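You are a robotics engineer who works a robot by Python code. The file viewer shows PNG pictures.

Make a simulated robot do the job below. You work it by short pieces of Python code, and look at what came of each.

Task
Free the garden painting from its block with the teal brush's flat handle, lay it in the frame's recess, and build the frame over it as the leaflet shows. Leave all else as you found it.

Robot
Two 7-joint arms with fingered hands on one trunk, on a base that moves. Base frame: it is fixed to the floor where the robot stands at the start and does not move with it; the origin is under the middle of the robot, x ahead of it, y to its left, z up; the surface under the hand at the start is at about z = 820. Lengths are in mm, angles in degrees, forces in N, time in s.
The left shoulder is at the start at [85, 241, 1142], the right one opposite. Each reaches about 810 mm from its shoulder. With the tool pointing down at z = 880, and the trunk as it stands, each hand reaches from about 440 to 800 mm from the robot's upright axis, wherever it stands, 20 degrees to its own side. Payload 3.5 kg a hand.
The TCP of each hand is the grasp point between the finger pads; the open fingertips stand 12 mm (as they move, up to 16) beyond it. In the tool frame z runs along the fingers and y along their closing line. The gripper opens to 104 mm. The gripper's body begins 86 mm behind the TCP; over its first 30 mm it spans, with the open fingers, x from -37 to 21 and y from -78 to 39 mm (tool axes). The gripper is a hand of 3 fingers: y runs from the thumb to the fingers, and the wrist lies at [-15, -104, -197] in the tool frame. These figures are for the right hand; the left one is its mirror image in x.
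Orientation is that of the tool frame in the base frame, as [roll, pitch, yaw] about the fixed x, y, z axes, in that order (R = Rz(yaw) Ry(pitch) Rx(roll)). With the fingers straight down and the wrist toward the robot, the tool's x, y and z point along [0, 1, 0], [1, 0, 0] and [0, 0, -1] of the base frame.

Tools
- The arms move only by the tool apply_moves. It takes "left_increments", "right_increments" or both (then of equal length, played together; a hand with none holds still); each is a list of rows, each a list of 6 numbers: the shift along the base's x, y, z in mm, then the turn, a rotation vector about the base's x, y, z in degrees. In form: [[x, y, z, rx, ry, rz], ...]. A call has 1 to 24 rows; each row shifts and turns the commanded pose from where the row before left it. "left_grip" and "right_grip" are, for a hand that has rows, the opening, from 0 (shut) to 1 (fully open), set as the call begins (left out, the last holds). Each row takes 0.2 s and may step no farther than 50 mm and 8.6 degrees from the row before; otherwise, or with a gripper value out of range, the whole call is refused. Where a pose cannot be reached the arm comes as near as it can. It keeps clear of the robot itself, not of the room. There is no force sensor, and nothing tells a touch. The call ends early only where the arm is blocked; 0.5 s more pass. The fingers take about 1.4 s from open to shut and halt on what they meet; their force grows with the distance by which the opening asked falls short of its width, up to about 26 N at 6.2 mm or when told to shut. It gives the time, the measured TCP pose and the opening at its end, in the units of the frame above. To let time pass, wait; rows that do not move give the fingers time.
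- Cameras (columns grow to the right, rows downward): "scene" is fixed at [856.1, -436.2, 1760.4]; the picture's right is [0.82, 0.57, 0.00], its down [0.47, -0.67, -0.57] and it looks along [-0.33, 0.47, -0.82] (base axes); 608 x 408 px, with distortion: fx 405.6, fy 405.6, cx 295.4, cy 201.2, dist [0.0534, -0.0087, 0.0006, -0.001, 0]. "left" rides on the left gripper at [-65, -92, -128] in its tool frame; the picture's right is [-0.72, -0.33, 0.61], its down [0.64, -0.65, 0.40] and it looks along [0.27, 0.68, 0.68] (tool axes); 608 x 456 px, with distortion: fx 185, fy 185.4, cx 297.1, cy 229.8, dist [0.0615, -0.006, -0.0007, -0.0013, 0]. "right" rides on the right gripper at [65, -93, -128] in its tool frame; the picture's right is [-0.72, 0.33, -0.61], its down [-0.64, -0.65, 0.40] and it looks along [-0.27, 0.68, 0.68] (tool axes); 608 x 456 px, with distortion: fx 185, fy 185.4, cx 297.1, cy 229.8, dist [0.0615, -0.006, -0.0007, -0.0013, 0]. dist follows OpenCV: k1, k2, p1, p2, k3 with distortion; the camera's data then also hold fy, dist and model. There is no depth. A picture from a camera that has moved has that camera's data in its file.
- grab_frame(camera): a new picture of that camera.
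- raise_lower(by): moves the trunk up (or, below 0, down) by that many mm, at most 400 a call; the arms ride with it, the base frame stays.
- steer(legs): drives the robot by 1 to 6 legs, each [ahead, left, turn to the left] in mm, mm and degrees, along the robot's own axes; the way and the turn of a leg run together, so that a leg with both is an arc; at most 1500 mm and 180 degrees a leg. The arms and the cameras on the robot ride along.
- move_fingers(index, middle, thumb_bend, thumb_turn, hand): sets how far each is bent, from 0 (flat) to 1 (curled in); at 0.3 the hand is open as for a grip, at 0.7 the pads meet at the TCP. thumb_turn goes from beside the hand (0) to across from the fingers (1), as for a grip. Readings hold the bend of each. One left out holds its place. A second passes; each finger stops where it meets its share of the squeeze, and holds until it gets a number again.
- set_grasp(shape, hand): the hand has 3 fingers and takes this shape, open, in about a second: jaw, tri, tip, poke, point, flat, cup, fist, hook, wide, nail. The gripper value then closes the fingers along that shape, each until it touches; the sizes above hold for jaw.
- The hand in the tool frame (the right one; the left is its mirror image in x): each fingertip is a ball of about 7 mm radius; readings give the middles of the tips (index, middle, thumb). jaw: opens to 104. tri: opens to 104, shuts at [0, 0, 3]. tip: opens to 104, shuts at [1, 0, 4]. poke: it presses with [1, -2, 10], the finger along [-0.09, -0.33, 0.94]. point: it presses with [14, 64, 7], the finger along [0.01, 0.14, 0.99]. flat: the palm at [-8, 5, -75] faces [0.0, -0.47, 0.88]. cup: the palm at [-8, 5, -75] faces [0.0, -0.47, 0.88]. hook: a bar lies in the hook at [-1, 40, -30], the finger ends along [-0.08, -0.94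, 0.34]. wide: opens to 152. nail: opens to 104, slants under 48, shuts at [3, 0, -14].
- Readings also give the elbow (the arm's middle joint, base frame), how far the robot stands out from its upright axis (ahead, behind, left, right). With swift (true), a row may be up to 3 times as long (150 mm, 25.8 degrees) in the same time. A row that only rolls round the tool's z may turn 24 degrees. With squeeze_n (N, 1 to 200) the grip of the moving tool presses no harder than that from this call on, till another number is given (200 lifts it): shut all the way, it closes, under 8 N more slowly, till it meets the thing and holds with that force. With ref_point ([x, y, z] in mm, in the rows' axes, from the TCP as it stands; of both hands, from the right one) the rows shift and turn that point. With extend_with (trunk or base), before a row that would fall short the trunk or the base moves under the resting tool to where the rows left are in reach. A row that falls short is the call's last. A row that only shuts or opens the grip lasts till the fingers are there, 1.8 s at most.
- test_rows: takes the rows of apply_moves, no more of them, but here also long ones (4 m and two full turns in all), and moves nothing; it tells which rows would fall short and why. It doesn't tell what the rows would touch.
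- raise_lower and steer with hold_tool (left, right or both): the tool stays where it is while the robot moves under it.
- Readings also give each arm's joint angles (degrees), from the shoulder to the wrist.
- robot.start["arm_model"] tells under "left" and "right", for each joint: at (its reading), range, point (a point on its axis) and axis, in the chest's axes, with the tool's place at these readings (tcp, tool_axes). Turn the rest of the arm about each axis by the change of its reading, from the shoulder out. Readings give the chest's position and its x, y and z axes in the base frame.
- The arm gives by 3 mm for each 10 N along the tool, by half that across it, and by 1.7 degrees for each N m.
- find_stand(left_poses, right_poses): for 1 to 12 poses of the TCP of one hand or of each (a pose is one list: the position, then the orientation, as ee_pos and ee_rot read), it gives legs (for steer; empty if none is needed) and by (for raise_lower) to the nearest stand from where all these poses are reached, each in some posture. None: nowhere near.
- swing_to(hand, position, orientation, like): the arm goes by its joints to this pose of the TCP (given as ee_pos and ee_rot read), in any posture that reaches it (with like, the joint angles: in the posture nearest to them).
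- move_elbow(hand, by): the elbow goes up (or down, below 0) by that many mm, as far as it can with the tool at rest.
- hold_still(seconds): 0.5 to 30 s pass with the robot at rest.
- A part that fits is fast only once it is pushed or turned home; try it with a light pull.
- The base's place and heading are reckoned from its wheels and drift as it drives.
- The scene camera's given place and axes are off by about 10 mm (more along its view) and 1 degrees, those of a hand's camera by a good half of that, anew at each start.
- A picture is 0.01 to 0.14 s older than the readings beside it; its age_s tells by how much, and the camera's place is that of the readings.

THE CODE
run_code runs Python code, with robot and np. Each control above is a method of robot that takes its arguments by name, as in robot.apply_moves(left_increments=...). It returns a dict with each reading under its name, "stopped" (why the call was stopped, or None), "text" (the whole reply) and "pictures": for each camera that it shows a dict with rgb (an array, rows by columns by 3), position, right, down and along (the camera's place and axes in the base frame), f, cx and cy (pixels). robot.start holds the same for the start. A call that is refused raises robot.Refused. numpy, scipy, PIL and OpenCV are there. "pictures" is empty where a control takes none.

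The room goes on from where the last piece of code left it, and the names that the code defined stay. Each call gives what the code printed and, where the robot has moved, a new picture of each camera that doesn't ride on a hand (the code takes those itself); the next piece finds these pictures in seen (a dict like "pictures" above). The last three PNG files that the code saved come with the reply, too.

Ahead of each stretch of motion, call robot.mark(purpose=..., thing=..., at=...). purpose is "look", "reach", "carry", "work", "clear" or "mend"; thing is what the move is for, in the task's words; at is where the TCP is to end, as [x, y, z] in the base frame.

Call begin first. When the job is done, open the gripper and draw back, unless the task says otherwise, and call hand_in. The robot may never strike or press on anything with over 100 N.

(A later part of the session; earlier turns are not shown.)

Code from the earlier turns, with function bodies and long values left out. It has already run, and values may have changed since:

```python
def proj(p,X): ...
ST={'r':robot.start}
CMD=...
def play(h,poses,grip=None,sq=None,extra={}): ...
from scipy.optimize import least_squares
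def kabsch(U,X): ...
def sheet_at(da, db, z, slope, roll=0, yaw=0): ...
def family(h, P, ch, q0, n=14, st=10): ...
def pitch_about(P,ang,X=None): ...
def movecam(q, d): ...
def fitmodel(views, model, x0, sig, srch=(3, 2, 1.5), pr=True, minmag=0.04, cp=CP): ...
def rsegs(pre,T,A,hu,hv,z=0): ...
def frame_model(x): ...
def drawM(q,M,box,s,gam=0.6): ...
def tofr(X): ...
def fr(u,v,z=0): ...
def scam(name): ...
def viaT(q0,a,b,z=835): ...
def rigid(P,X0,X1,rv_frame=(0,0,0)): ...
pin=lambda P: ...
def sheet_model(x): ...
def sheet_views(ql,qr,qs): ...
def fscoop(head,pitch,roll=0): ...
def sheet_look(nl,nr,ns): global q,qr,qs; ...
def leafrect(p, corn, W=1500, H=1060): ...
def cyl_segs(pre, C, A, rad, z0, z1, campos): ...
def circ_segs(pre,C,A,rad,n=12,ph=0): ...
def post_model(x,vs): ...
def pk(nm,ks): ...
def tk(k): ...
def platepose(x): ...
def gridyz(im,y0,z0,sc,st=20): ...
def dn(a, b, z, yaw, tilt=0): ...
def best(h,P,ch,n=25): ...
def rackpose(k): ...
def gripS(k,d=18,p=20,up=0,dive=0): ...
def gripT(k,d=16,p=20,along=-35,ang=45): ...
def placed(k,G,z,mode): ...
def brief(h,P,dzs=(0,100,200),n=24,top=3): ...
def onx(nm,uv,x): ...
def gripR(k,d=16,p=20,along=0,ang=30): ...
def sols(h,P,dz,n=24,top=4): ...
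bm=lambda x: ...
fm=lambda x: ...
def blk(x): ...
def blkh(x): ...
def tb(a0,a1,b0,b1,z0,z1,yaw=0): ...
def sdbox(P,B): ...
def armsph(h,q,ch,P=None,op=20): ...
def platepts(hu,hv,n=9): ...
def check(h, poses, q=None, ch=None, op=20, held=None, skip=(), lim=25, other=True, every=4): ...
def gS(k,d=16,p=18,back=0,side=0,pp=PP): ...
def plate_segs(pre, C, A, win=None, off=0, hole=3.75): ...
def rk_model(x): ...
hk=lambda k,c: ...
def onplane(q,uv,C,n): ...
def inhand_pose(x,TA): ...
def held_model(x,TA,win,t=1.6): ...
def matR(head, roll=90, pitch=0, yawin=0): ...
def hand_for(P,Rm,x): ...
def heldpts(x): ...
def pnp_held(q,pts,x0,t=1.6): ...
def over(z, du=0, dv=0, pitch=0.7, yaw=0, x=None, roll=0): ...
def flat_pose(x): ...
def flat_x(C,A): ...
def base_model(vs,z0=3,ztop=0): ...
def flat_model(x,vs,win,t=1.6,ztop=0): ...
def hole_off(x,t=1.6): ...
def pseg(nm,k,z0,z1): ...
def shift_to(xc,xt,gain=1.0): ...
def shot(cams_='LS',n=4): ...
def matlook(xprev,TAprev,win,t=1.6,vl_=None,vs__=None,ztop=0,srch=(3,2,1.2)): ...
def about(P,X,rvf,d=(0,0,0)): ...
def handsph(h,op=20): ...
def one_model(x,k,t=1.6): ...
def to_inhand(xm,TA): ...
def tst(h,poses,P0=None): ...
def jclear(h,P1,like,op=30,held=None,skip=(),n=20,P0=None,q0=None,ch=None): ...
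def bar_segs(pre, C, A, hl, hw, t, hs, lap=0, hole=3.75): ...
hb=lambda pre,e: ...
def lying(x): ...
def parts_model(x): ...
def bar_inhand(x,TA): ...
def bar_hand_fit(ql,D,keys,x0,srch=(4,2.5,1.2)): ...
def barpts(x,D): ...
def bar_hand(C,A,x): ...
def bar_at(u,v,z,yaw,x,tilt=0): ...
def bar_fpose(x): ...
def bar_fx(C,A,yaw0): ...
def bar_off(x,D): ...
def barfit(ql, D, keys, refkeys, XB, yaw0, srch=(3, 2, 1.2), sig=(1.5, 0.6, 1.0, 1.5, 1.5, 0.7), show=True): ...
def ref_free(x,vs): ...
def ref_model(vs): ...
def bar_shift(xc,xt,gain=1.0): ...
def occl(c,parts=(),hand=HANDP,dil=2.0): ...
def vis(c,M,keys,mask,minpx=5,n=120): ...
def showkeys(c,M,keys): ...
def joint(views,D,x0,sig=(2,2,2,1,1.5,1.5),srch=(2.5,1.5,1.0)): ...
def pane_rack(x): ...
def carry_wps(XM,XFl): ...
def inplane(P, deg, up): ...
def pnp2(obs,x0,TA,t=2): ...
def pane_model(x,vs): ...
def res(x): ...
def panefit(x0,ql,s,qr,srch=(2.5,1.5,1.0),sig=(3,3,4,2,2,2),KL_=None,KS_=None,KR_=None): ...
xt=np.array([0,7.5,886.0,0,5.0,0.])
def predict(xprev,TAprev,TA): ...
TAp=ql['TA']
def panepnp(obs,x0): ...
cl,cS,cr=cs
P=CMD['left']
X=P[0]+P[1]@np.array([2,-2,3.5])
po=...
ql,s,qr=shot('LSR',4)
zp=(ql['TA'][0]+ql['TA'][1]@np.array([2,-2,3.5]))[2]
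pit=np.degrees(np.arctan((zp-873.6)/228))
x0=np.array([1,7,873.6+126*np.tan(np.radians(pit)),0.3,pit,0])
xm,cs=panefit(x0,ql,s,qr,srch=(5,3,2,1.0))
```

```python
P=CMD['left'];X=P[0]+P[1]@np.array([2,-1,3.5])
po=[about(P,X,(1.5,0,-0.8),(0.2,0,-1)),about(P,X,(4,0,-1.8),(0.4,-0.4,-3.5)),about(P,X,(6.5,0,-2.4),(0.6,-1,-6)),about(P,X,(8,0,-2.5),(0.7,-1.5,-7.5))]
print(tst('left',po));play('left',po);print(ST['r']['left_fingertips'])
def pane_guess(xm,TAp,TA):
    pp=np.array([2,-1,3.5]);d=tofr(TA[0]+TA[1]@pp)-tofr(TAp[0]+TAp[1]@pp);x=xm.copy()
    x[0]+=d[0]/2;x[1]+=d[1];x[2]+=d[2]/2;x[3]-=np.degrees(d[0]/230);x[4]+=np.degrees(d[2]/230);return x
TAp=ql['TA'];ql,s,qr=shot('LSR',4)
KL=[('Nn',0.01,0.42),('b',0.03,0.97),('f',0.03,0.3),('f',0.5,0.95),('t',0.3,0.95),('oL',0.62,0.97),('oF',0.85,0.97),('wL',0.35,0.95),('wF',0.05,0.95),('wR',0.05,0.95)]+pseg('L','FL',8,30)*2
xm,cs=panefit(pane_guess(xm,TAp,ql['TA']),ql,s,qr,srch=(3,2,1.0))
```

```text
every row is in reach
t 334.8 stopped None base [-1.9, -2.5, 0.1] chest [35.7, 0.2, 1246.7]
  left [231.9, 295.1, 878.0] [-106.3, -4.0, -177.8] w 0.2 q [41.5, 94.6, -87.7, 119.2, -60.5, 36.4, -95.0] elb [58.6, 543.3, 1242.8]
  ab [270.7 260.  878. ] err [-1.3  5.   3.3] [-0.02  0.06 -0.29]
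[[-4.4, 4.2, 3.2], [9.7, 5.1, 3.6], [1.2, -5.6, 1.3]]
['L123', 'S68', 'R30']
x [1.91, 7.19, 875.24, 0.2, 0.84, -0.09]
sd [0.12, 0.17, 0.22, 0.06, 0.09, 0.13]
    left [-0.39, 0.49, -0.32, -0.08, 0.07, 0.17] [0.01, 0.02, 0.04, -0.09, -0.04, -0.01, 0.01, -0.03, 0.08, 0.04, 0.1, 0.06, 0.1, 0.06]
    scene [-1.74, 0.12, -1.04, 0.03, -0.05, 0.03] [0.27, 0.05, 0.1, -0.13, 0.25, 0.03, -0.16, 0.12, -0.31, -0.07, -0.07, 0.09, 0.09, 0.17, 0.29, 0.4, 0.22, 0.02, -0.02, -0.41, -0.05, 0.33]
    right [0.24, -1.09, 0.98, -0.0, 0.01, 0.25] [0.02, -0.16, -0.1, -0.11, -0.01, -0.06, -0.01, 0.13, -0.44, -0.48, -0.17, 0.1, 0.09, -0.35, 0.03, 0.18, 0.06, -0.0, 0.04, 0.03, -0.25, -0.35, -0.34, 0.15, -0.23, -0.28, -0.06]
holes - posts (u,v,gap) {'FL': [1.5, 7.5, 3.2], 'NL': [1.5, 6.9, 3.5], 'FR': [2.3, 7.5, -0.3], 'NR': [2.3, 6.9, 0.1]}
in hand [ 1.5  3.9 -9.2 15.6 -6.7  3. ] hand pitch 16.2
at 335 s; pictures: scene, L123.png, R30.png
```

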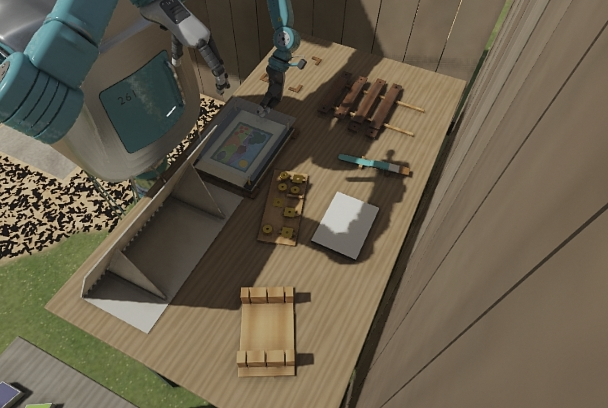

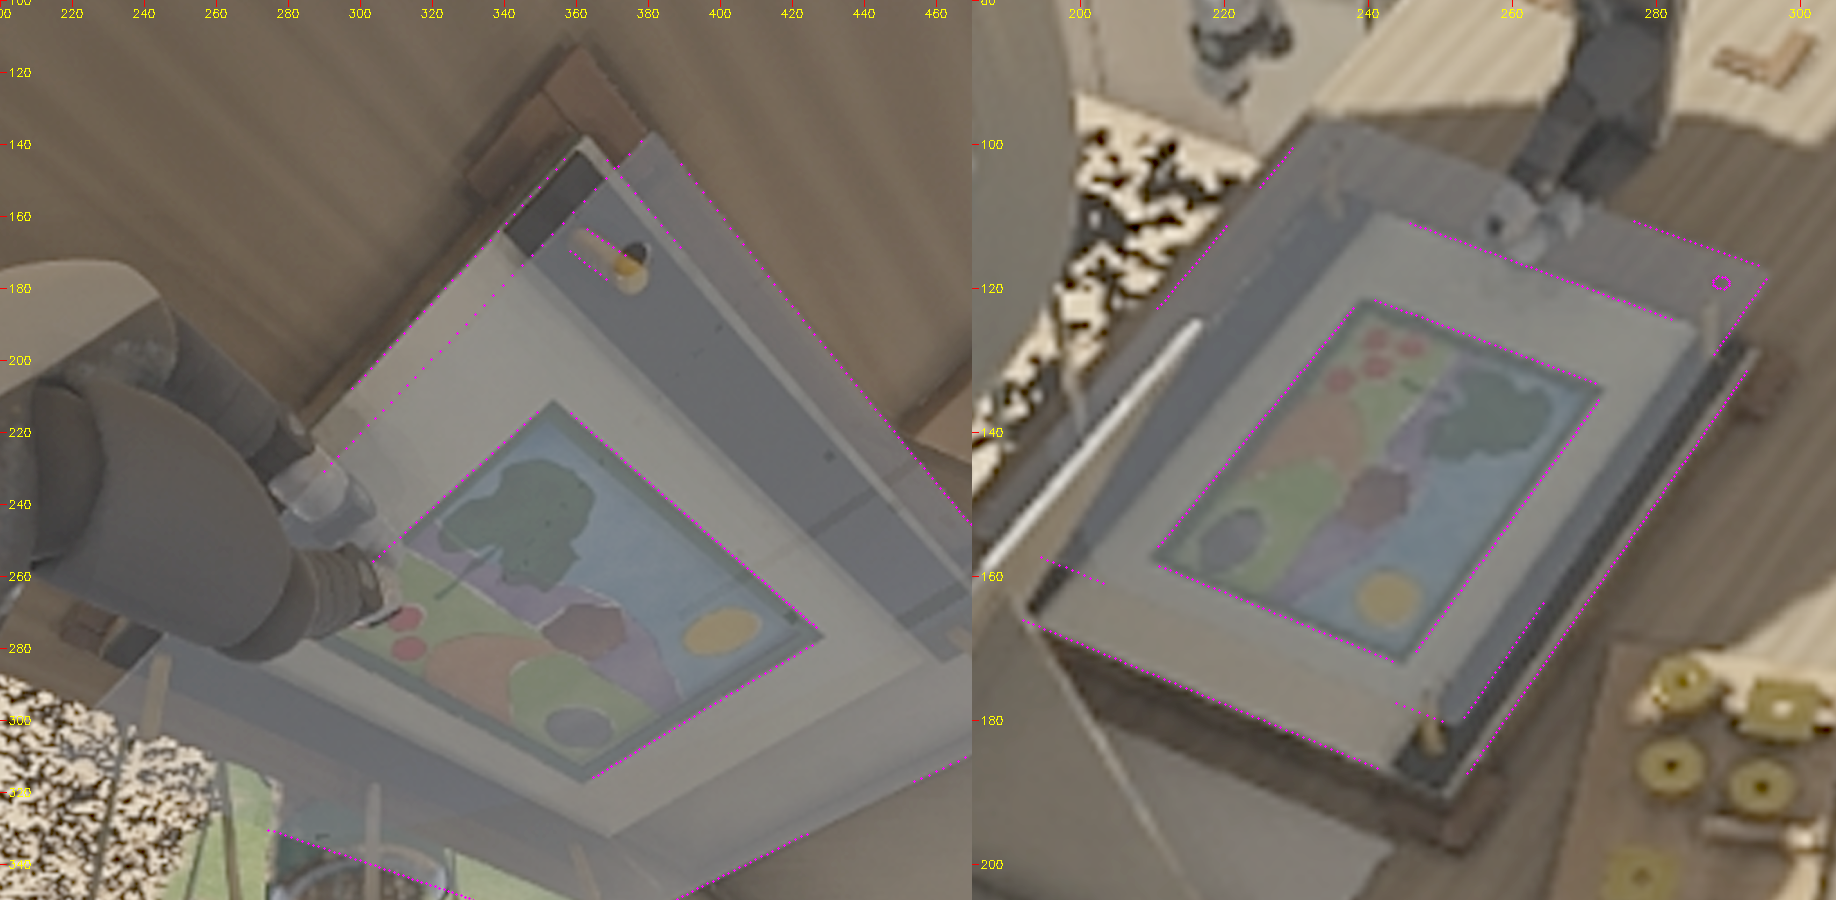

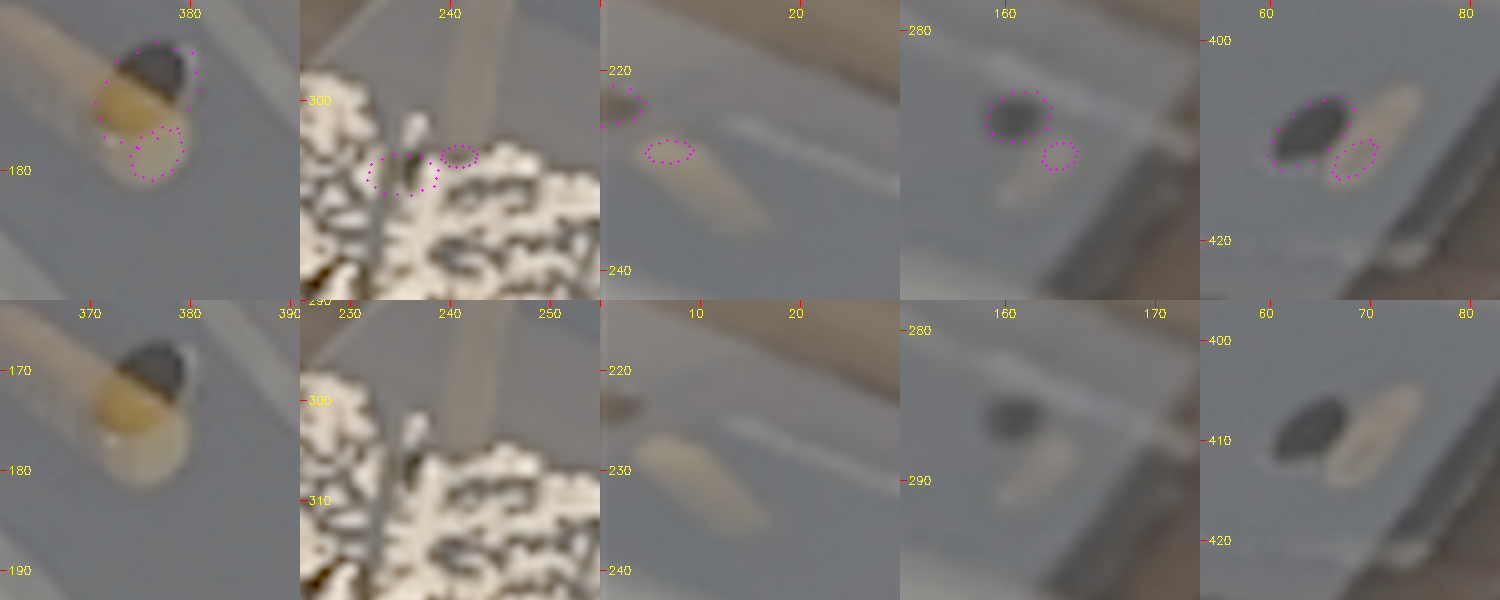

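```python
P=CMD['left'];X=P[0]+P[1]@np.array([2,0,3.5])
po=[about(P,X,(0.7,0,0.6),(-0.5,-0.3,-1.5)),about(P,X,(1.5,0,1.2),(-1.1,-1.2,-3)),about(P,X,(2,0,1.3),(-1.3,-2.2,-3.8))]
play('left',po);print(ST['r']['left_fingertips'])
TAp=ql['TA'];ql,s,qr=shot('LSR',4)
KL=KL+hk('','nb')
xm,cs=panefit(pane_guess(xm,TAp,ql['TA']),ql,s,qr,srch=(3,2,1.0))
```

```text
t 335.7 stopped None base [-1.9, -2.5, 0.1] chest [35.4, 0.3, 1246.8]
  left [230.9, 291.3, 873.7] [-108.2, -3.9, -175.8] w 0.2 q [40.7, 95.0, -87.6, 121.2, -65.2, 34.1, -89.3] elb [55.3, 544.4, 1242.4]
  ab [269.2 256.3 873.7] err [-1.5  3.6  2.7] [-0.13 -0.22  0.27]
[[-4.8, 3.0, 4.0], [9.3, 4.6, 4.2], [1.2, -5.6, 1.3]]
['L124', 'S69', 'R31']
x [0.64, 5.1, 873.58, 0.32, 0.02, -0.03]
sd [0.11, 0.17, 0.22, 0.06, 0.09, 0.13]
    left [0.6, 0.18, 0.16, -0.06, 0.03, -0.15] [0.33, 0.04, 0.05, -0.16, -0.01, 0.07, 0.02, 0.0, 0.03, 0.0, 0.04, -0.07, 0.04, -0.07, -0.61, -0.58, 0.14, -0.07, 0.03, -0.15, -0.36, -0.57]
    scene [-1.91, 0.45, -1.42, 0.03, -0.05, 0.04] [0.12, 0.0, 0.09, 0.24, 0.06, -0.02, -0.25, 0.1, -0.31, -0.06, -0.07, 0.03, 0.1, 0.15, 0.13, -0.08, -0.02, 0.03, 0.01, -0.05, 0.04, 0.58]
    right [0.7, -1.29, 0.99, 0.03, 0.04, 0.24] [-0.04, -0.08, 0.04, -0.15, -0.07, -0.04, 0.0, -0.68, -0.29, -0.56, -0.39, -0.04, 0.07, -0.21, -0.63, -0.21, -0.18, -0.03, -0.02, 0.08, -0.01, -0.19, -0.39, 0.02, -0.3, 0.06, -0.08]
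holes - posts (u,v,gap) {'FL': [-0.0, 5.6, -0.0], 'NL': [-0.0, 4.6, 0.1], 'FR': [1.3, 5.6, -0.1], 'NR': [1.3, 4.6, -0.0]}
in hand [ 1.2  4.5 -9.5 18.2 -5.4  3.1] hand pitch 18.0
at 336 s; pictures: scene, L124.png, R31.png
```

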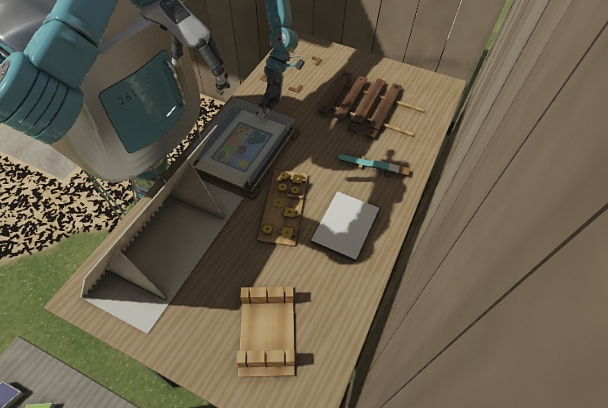

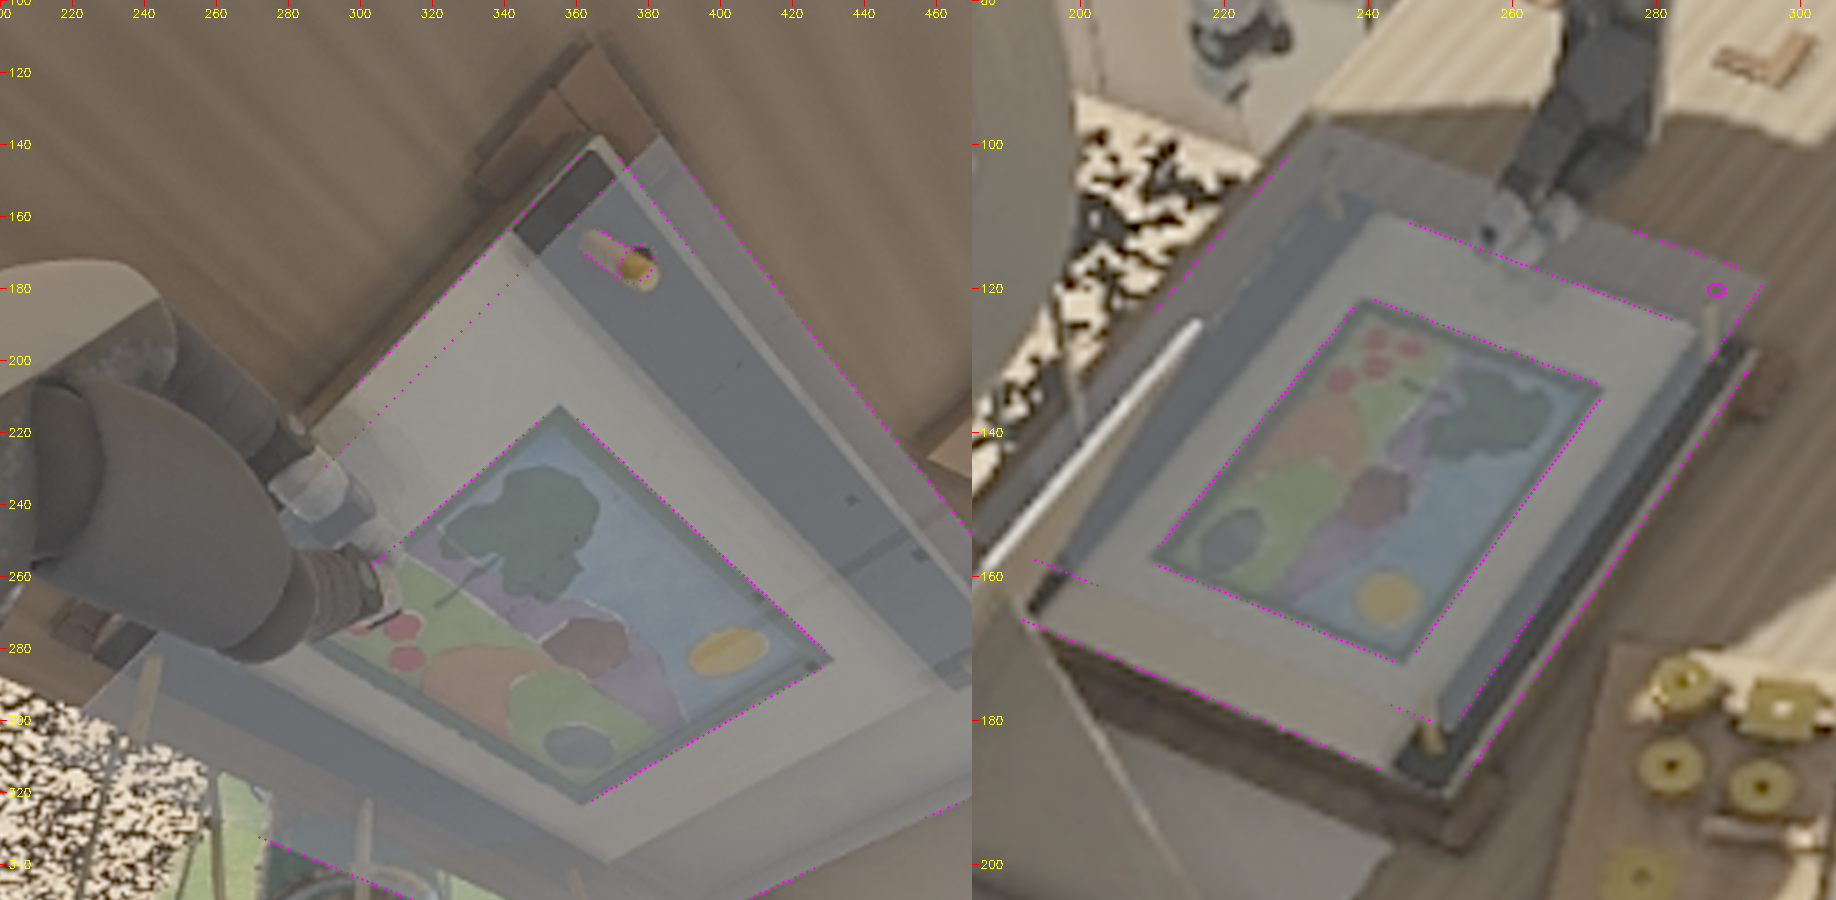

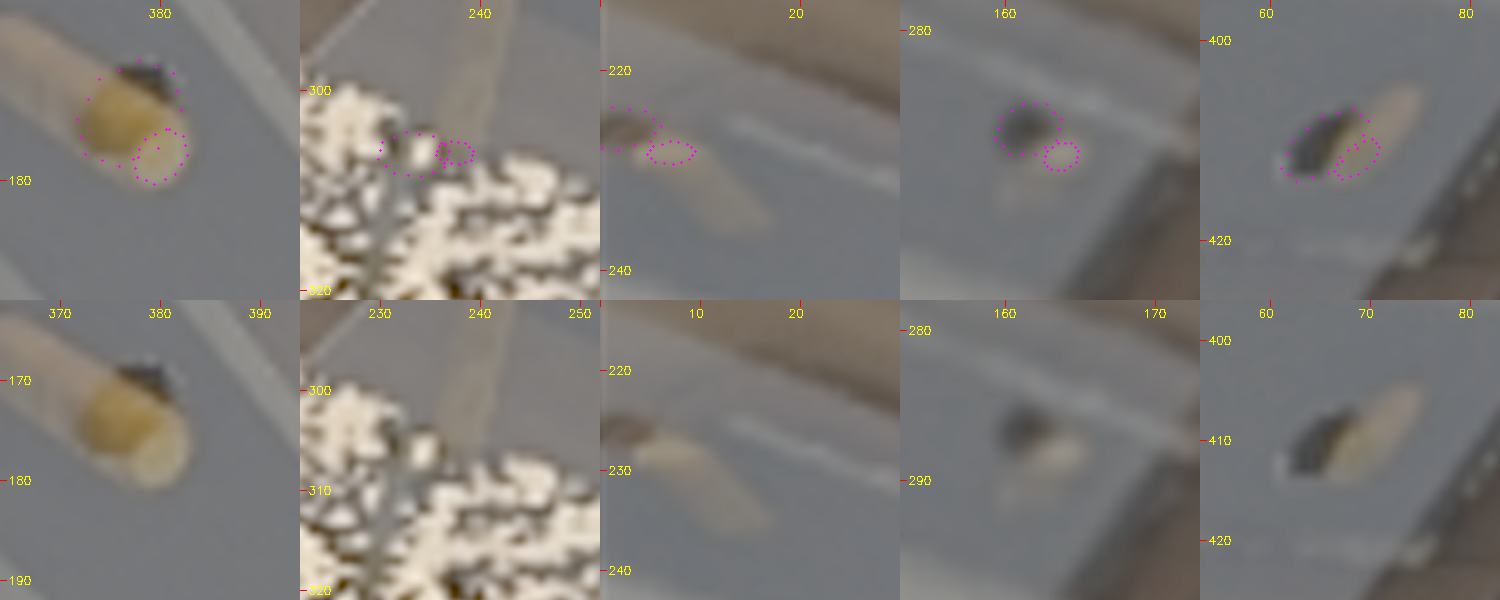

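```python
P=CMD['left'];X=P[0]+P[1]@np.array([2,0,3.5])
po=[about(P,X,(0,0,0),(0,-1.3,-0.7)),about(P,X,(0,0,-0.1),(0,-2.7,-1.2)),about(P,X,(0,0,-0.1),(0.1,-4.0,-1.6)),about(P,X,(0,0,-0.1),(0.1,-4.9,-2.2))]
play('left',po);print(ST['r']['left_fingertips'])
TAp=ql['TA'];ql,s,qr=shot('LSR',4)
xm,cs=panefit(pane_guess(xm,TAp,ql['TA']),ql,s,qr,srch=(4,2,1.0))
```

```text
t 336.9 stopped None base [-1.9, -2.5, 0.1] chest [35.7, 0.3, 1246.6]
  left [233.2, 285.8, 871.1] [-108.2, -3.9, -175.9] w 0.2 q [40.3, 94.1, -87.5, 121.6, -67.4, 33.4, -87.0] elb [59.8, 542.6, 1240.2]
  ab [270.7 250.6 871.1] err [-0.1  2.7  2.3] [-0.13 -0.22  0.27]
[[-4.8, 3.0, 4.0], [11.5, 4.7, 4.1], [1.2, -5.6, 1.3]]
['L125', 'S70', 'R32']
x [-0.0, 1.01, 871.21, 0.34, -0.2, -0.28]
sd [0.14, 0.19, 0.23, 0.07, 0.1, 0.14]
    left [-1.01, 0.63, -0.11, -0.03, 0.08, -0.02] [0.13, 0.06, 0.01, -0.02, 0.03, -0.01, 0.05, 0.03, 0.02, -0.0, -0.03, -0.0, -0.03, -0.0, -0.12, 0.7, -0.52, -0.25, 0.3, -0.24, 0.13, 0.63]
    scene [-1.16, 0.2, -1.02, 0.03, -0.03, 0.06] [0.1, -0.77, -0.08, 0.42, -0.19, 0.13, 0.83, 0.09, -0.3, -0.08, -0.11, 0.02, 0.1, 0.19, -0.84, 0.03, -0.02, -0.35, -0.58, -0.89, -0.23, -0.05]
    right [0.3, -1.88, 2.83, 0.07, 0.05, 0.15] [-0.54, 0.02, -0.27, -0.17, -0.03, 0.0, -0.05, -0.06, -0.15, 0.06, -0.32, 0.17, 0.33, 0.81, 0.12, -0.06, -0.23, -0.29, -0.49, -0.58, 0.62, -0.6, -0.35, 0.08, -0.19, -0.31, 0.02]
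holes - posts (u,v,gap) {'FL': [-0.7, 1.6, -3.3], 'NL': [-0.7, 0.5, -2.4], 'FR': [0.7, 1.6, -2.4], 'NR': [0.7, 0.5, -1.5]}
in hand [  1.7   4.  -11.3  18.6  -5.3   2.9] hand pitch 18.2
at 337 s; pictures: scene, L125.png, R32.png
```

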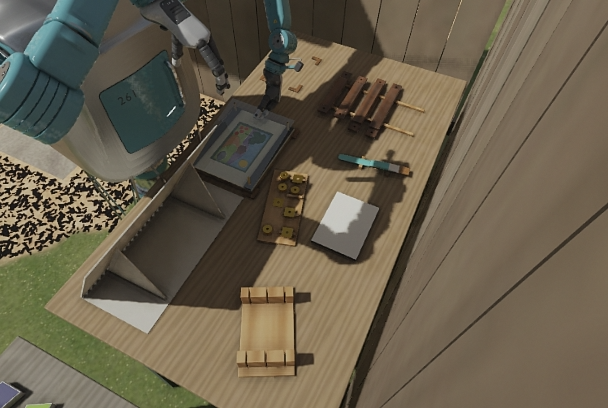

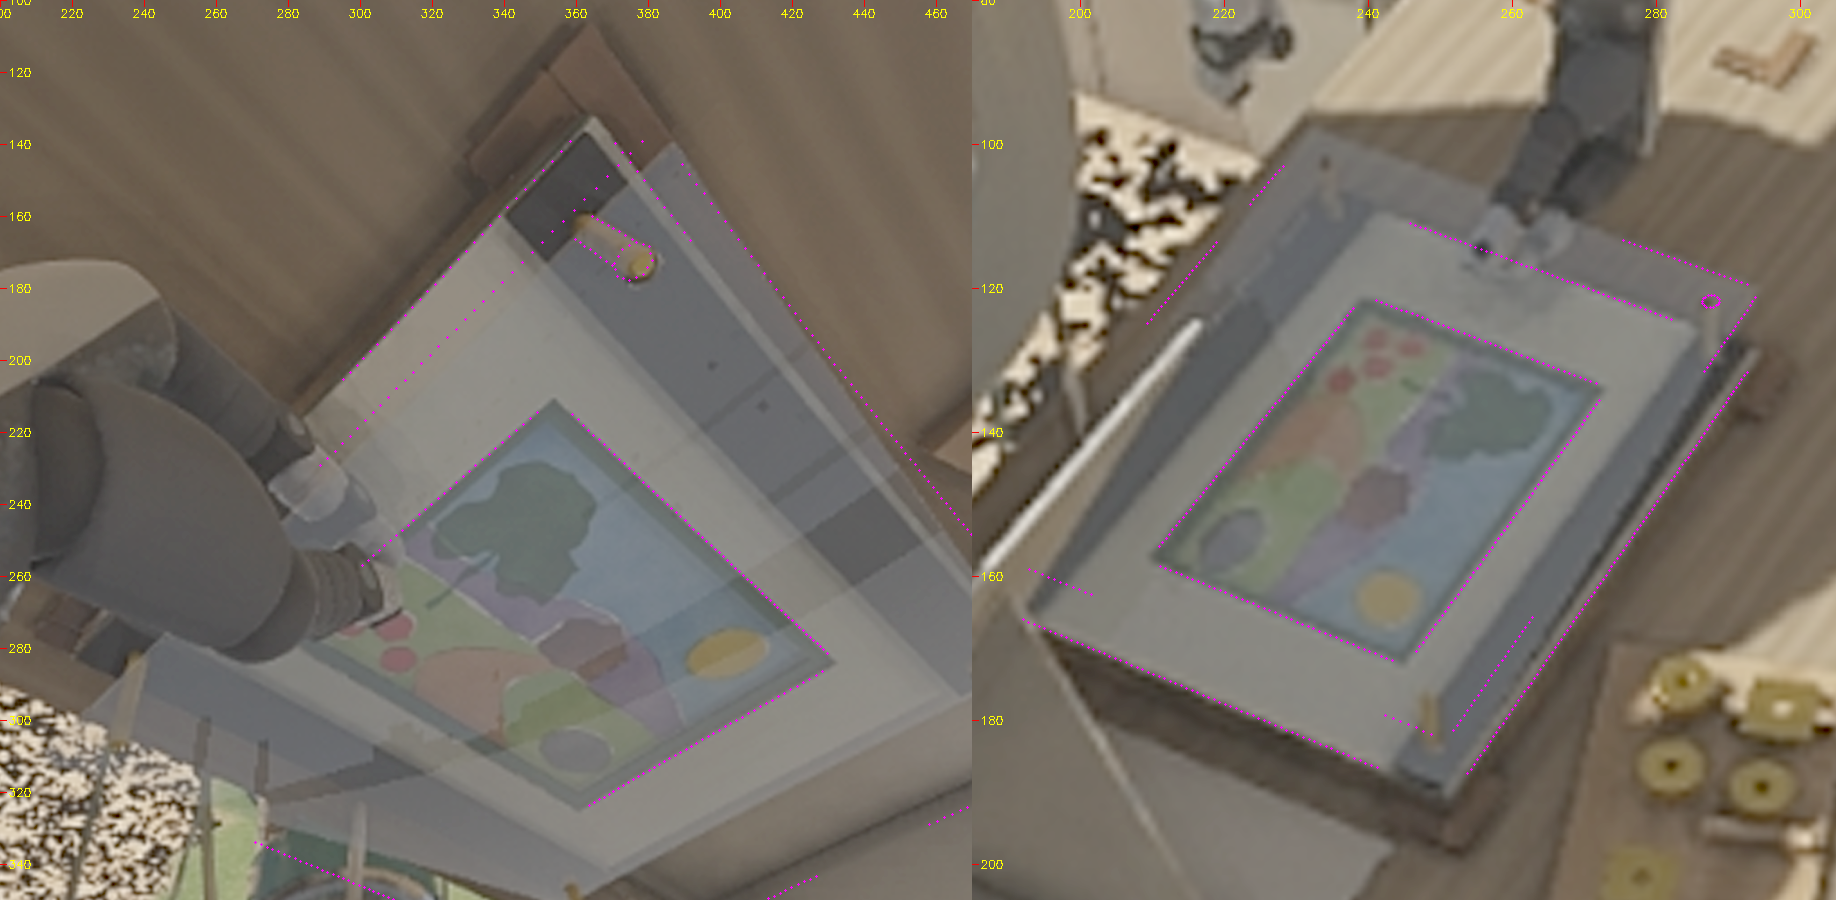

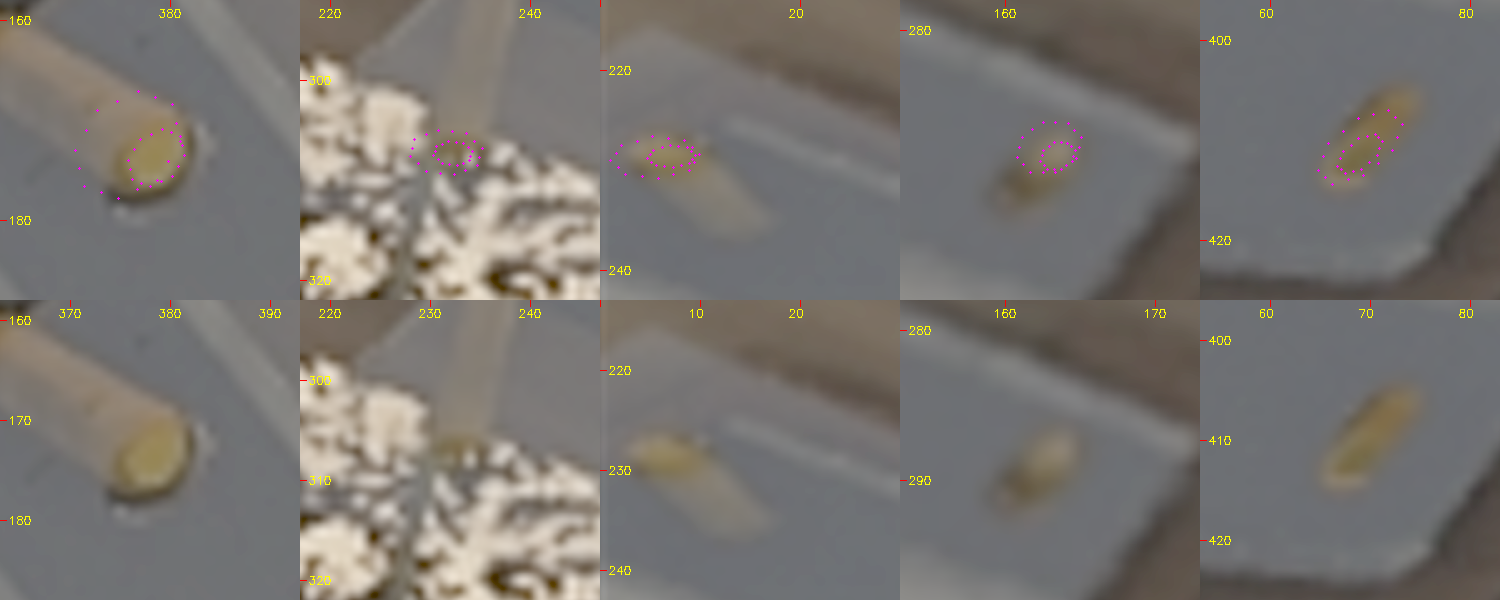

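```python
for pit in (6.0,):
    xm,cs=panefit(np.array([0,-0.8,873.3-119*np.sin(np.radians(pit)),0,pit,0]),ql,s,qr,srch=(4,2.5,1.5,1.0))
```

```text
x [-0.36, -0.18, 857.29, 0.07, 6.83, 0.01]
sd [0.12, 0.17, 0.21, 0.06, 0.09, 0.13]
    left [-0.9, 0.57, 0.0, 0.0, 0.12, -0.01] [0.16, 0.04, 0.04, -0.02, 0.01, -0.03, 0.07, 0.0, 0.03, 0.0, -0.04, -0.01, -0.04, -0.01, -0.73, -0.73, 0.44, -0.1, 0.37, -0.05, -0.72, -0.68]
    scene [-1.59, 0.14, -1.16, 0.02, -0.03, 0.02] [0.1, 0.59, -0.02, -0.09, 0.75, -0.3, -0.04, 0.12, -0.33, -0.08, -0.1, 0.01, 0.08, 0.17, -0.07, 0.14, 0.02, -0.16, -0.29, -0.72, -0.31, -0.24]
    right [-0.14, -0.55, 0.65, -0.05, -0.05, 0.24] [-0.17, -0.06, 0.17, 0.01, -0.07, -0.05, 0.02, 0.15, 0.21, 0.48, 0.13, 0.23, 0.07, -0.08, 0.05, -0.37, -0.4, -0.17, 0.39, 0.51, 0.08, 0.05, -0.01, 0.1, -0.21, -0.15, 0.02]
holes - posts (u,v,gap) {'FL': [-0.5, -0.8, -2.1], 'NL': [-0.5, -1.0, -2.2], 'FR': [-0.2, 0.9, -30.5], 'NR': [-0.2, 0.7, -30.5]}
in hand [ 1.4  2.7 -9.6 11.6 -5.3  3. ] hand pitch 18.2
at 337 s; pictures: L125.png, R32.png
```

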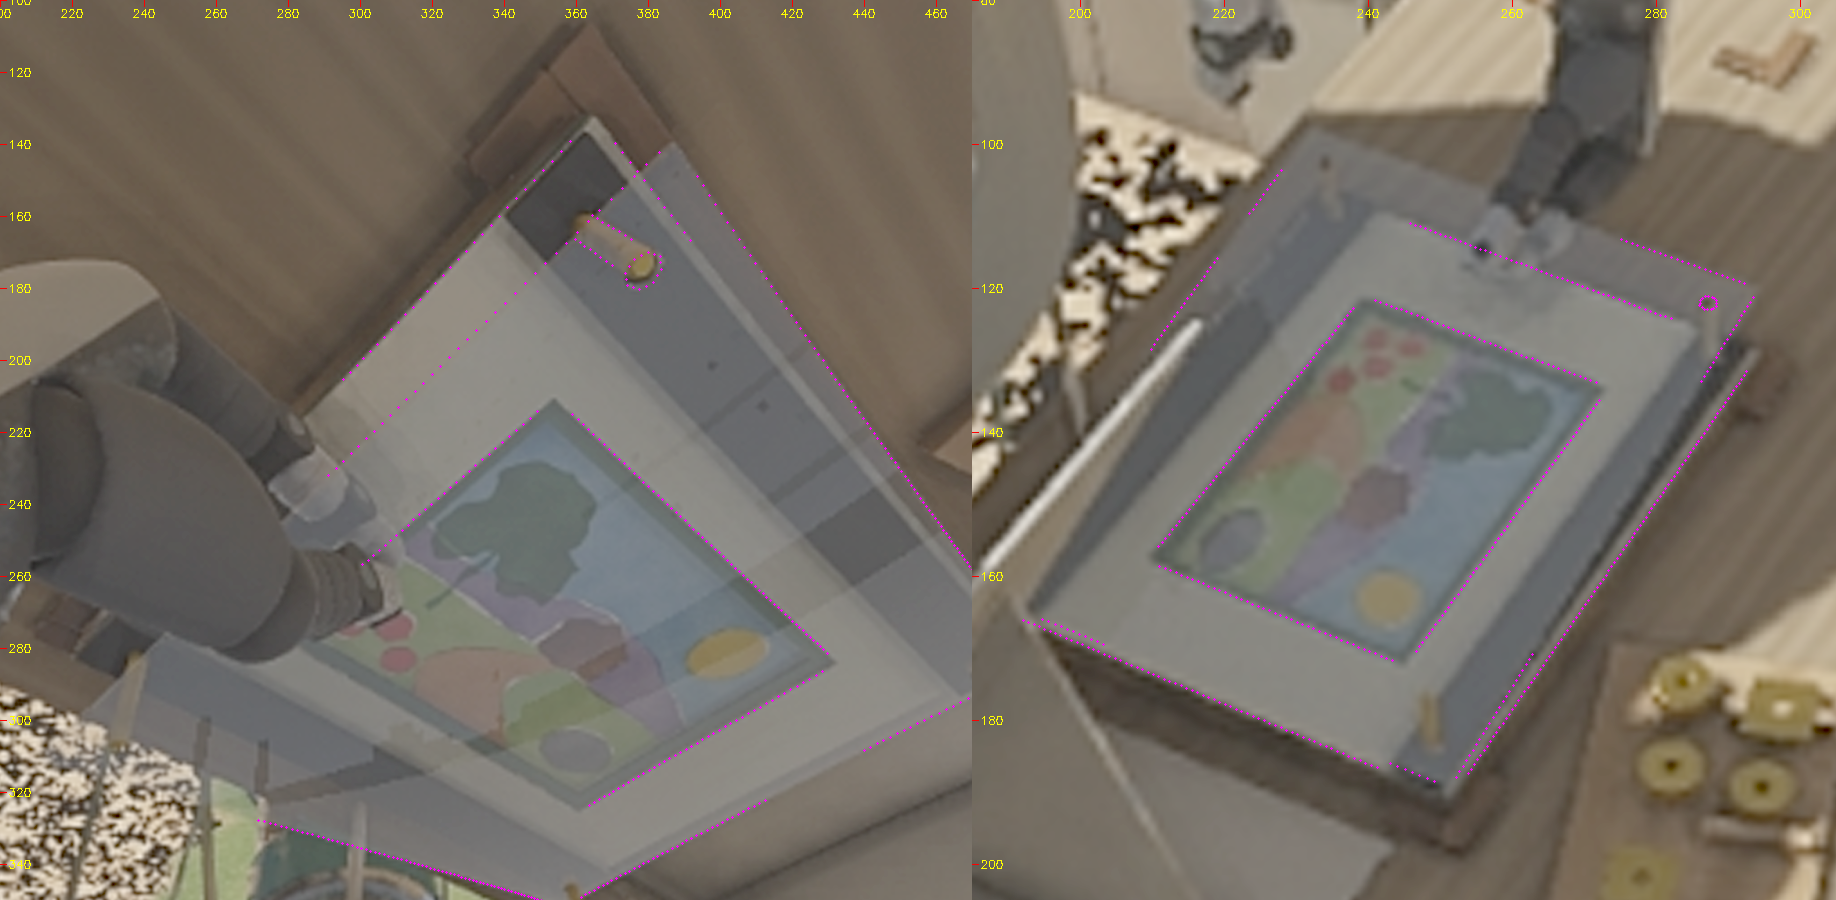

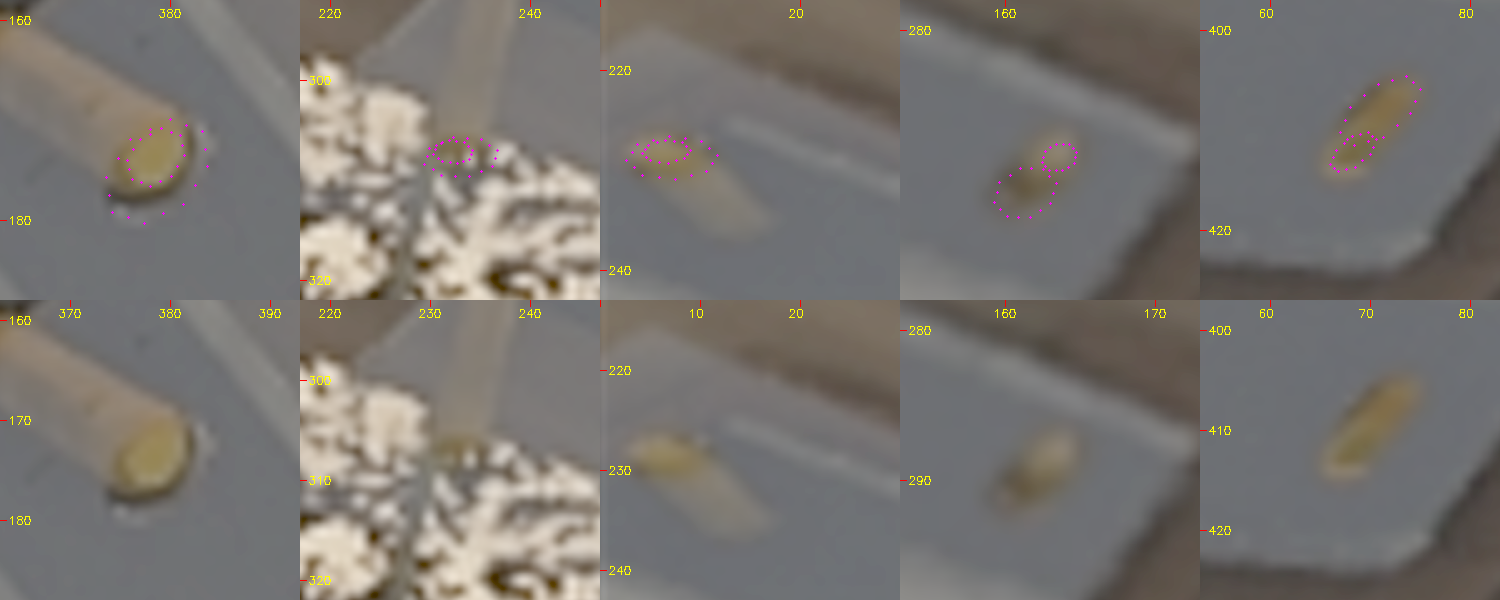

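```python
P=CMD['left'];X=P[0]+P[1]@np.array([2,0,3.5])
po=[about(P,X,(1.5,0,0.2),(0,0.2,-1.5)),about(P,X,(3.5,0,0.4),(0,0.4,-3.5)),about(P,X,(5,0,0.5),(0,0.6,-5.5)),about(P,X,(6,0,0.5),(0,0.7,-6.5))]
play('left',po);print(ST['r']['left_fingertips'])
TAp=ql['TA'];ql,s,qr=shot('LSR',4)
xm,cs=panefit(pane_guess(xm,TAp,ql['TA']),ql,s,qr,srch=(4,2,1.0))
```

```text
t 338.1 stopped None base [-1.9, -2.5, 0.1] chest [35.6, 0.2, 1246.7]
  left [232.2, 286.4, 866.2] [-114.1, -4.5, -175.3] w 0.2 q [40.0, 93.8, -85.6, 125.2, -82.9, 34.9, -70.3] elb [62.3, 544.8, 1240.5]
  ab [269.8 251.3 866.2] err [-1.   2.9  3.6] [-0.22 -0.05 -0.07]
[[-4.8, 3.0, 4.0], [11.5, 4.7, 4.1], [1.2, -5.6, 1.3]]
['L126', 'S71', 'R33']
x [-0.73, -0.15, 854.12, 0.1, 5.43, 0.11]
sd [0.11, 0.15, 0.21, 0.06, 0.09, 0.13]
    left [-0.34, 0.15, -0.6, 0.08, 0.04, 0.07] [0.07, 0.03, 0.02, -0.01, -0.01, -0.05, 0.04, 0.06, 0.03, 0.03, 0.05, 0.06, 0.05, 0.06, -0.44, -0.67, 0.23, 0.34, -0.02, 0.56, 0.74, 0.66]
    scene [-1.56, 0.34, -1.31, 0.01, -0.02, 0.02] [0.09, 0.52, 0.01, -0.0, 0.72, 0.08, -0.13, 0.1, -0.29, -0.07, -0.1, 0.02, 0.1, 0.16, 0.54, 0.02, 0.87, 0.29, -0.82, -0.69, -0.12]
    right [-0.01, -0.71, 1.04, -0.03, -0.02, 0.24] [-0.23, -0.08, 0.11, 0.02, -0.07, -0.03, 0.03, 0.03, 0.61, 0.22, 0.12, 0.08, 0.06, -0.11, -0.09, -0.05, 0.06, -0.2, -0.21, 0.25, 0.33, 0.52, -0.02, 0.03, -0.14, -0.2, 0.01]
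holes - posts (u,v,gap) {'FL': [-0.9, -0.4, -8.0], 'NL': [-0.9, -0.7, -8.4], 'FR': [-0.5, 0.6, -30.6], 'NR': [-0.5, 0.3, -30.9]}
in hand [ 1.2  4.4 -9.2 18.9 -4.8  3.5] hand pitch 24.2
at 338 s; pictures: scene, L126.png, R33.png
```

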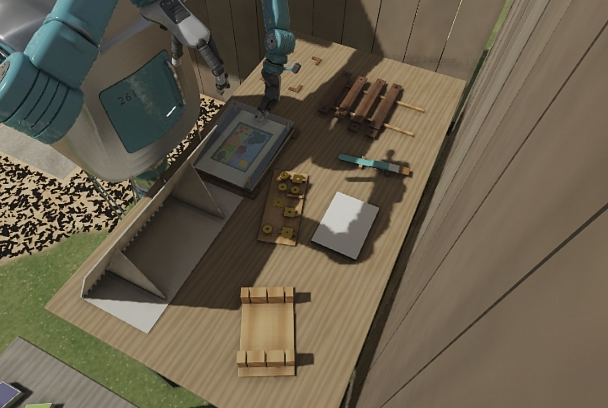

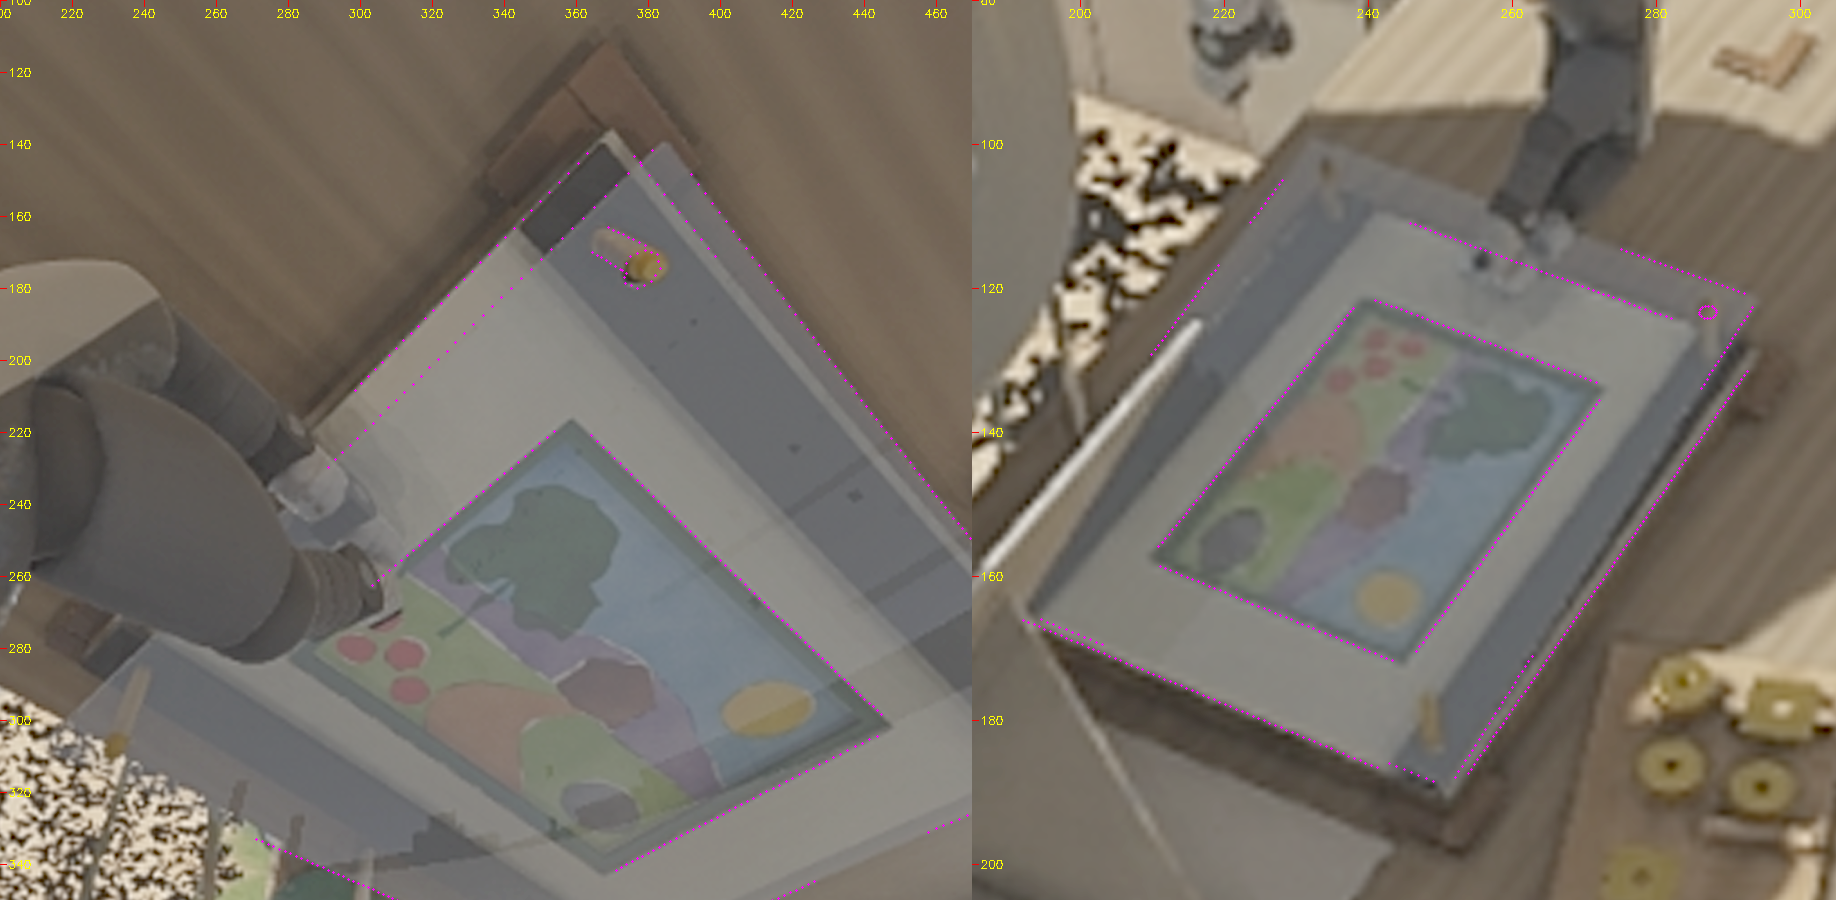

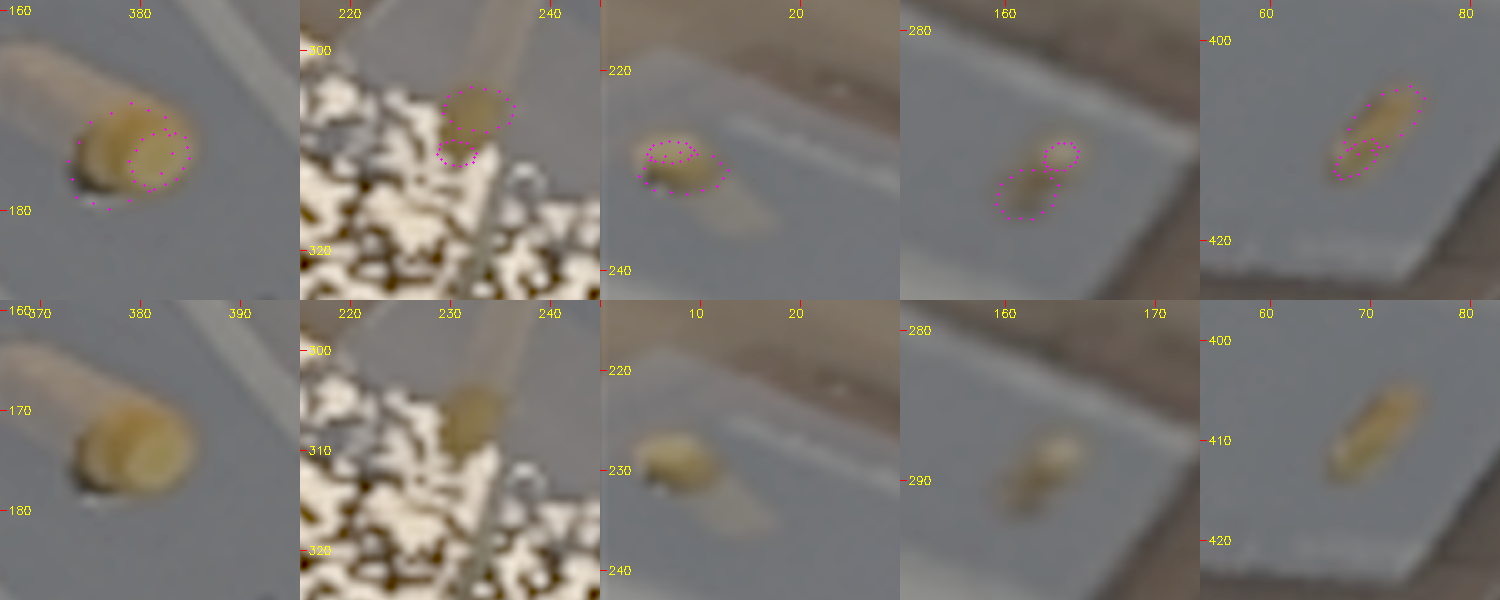

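```python
robot.mark(purpose='clear',thing='clear pane',at=[float(x) for x in fr(0,175,45)])
P=CMD['left'];X=P[0]+P[1]@np.array([2,0,3.5])
po=[about(P,X,(p,0,0),(0,v,z)) for v,z,p in [(0.3,0,0.5),(2,0,1),(6,-1.5,1.5),(11,-3.5,2),(17,-6,3),(23,-8.5,4),(29,-10.5,5),(36,-11,5),(45,-7,5),(56,3,5),(64,14,5)]]
check('left',po,op=5,every=3,skip=('pane',));t=tst('left',po);print(t)
if t.startswith('every'):
    play('left',po,grip=0.05);print(ST['r']['left_fingertips'])
    ql,s,qr=shot('LSR',4)
    KL2=[('Nn',0.01,0.42),('b',0.03,0.97),('f',0.03,0.95),('oL',0.62,0.97),('wL',0.35,0.95),('wF',0.05,0.95),('wR',0.05,0.95)]+pseg('L','FL',12,37)*2+hk('','nb')
    xm,cs=panefit(np.array([0,0,840.8,0,0,0]),ql,s,qr,srch=(3,2,1.0),KL_=KL2)
```

```text
0 [271 249 863] [ 34  93 -80 125 -85  35 -68] 0.001
   3 [271 259 859] [ 20  94 -66 125 -85  34 -68] 0.0
   6 [271 277 852] [ 19  95 -66 124 -87  35 -67] 0.0
   9 [270 304 866] [ 23 100 -70 122 -77  35 -78] 0.001
   10 [270 312 877] [ 27 102 -72 123 -74  36 -81] 0.001
  clearances {'table': (5.9, 7, 'h7'), 'frame': (-4.1, 3, 'h4')}
every row is in reach
t 340.8 stopped None base [-1.9, -2.5, 0.1] chest [35.4, -0.0, 1244.5]
  left [221.4, 349.7, 876.8] [-119.3, -4.8, -174.9] w 4.3 q [45.2, 102.3, -88.3, 122.9, -76.3, 40.3, -80.4] elb [34.7, 538.9, 1267.1]
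  ab [267.9 315.5 876.8] err [-2.4  3.2 -0.1] [-0.03 -0.06 -0.1 ]
[[-6.6, 8.9, 4.5], [11.6, 10.5, 3.7], [-0.1, -10.9, 3.4]]
['L127', 'S72', 'R34']
x [-0.28, -0.16, 839.38, -0.09, -0.84, -0.03]
sd [0.12, 0.19, 0.28, 0.07, 0.11, 0.14]
    left [-0.52, -0.4, 0.08, 0.02, 0.04, 0.11] [-0.09, -0.03, 0.0, 0.05, 0.02, -0.02, -0.01, 0.16, -0.02, 0.16, -0.02, 0.55, 0.52, -0.68, -0.49, -0.36, -0.34, 0.39, -0.81]
    scene [-1.89, 1.09, -1.72, -0.01, -0.03, 0.03] [0.43, 0.71, 0.15, -0.17, 0.73, -0.58, 0.04, 0.06, -0.09, 0.1, -0.16, -0.02, 0.08, 0.13, -0.3, 0.04, -0.39, -0.31, 0.69, -0.01, -0.29, -0.17]
    right [0.34, -0.4, -0.44, -0.06, 0.02, 0.21] [0.03, -0.27, -0.0, 0.12, 0.05, -0.17, 0.05, -0.07, 0.34, 0.36, 0.03, -0.06, 0.1, -0.21, -0.33, -0.02, -0.1, 0.01, -0.23, -0.24, 0.03, 0.27, -0.01, 0.07, -0.06, -0.15, -0.04]
holes - posts (u,v,gap) {'FL': [-0.1, -0.3, -36.0], 'NL': [-0.1, -0.0, -35.9], 'FR': [-0.5, -0.3, -32.5], 'NR': [-0.5, -0.0, -32.4]}
in hand [-7.6  9.1 65.7 30.2 -4.3  3.9] hand pitch 29.2
at 341 s; pictures: scene, L127.png, R34.png
```

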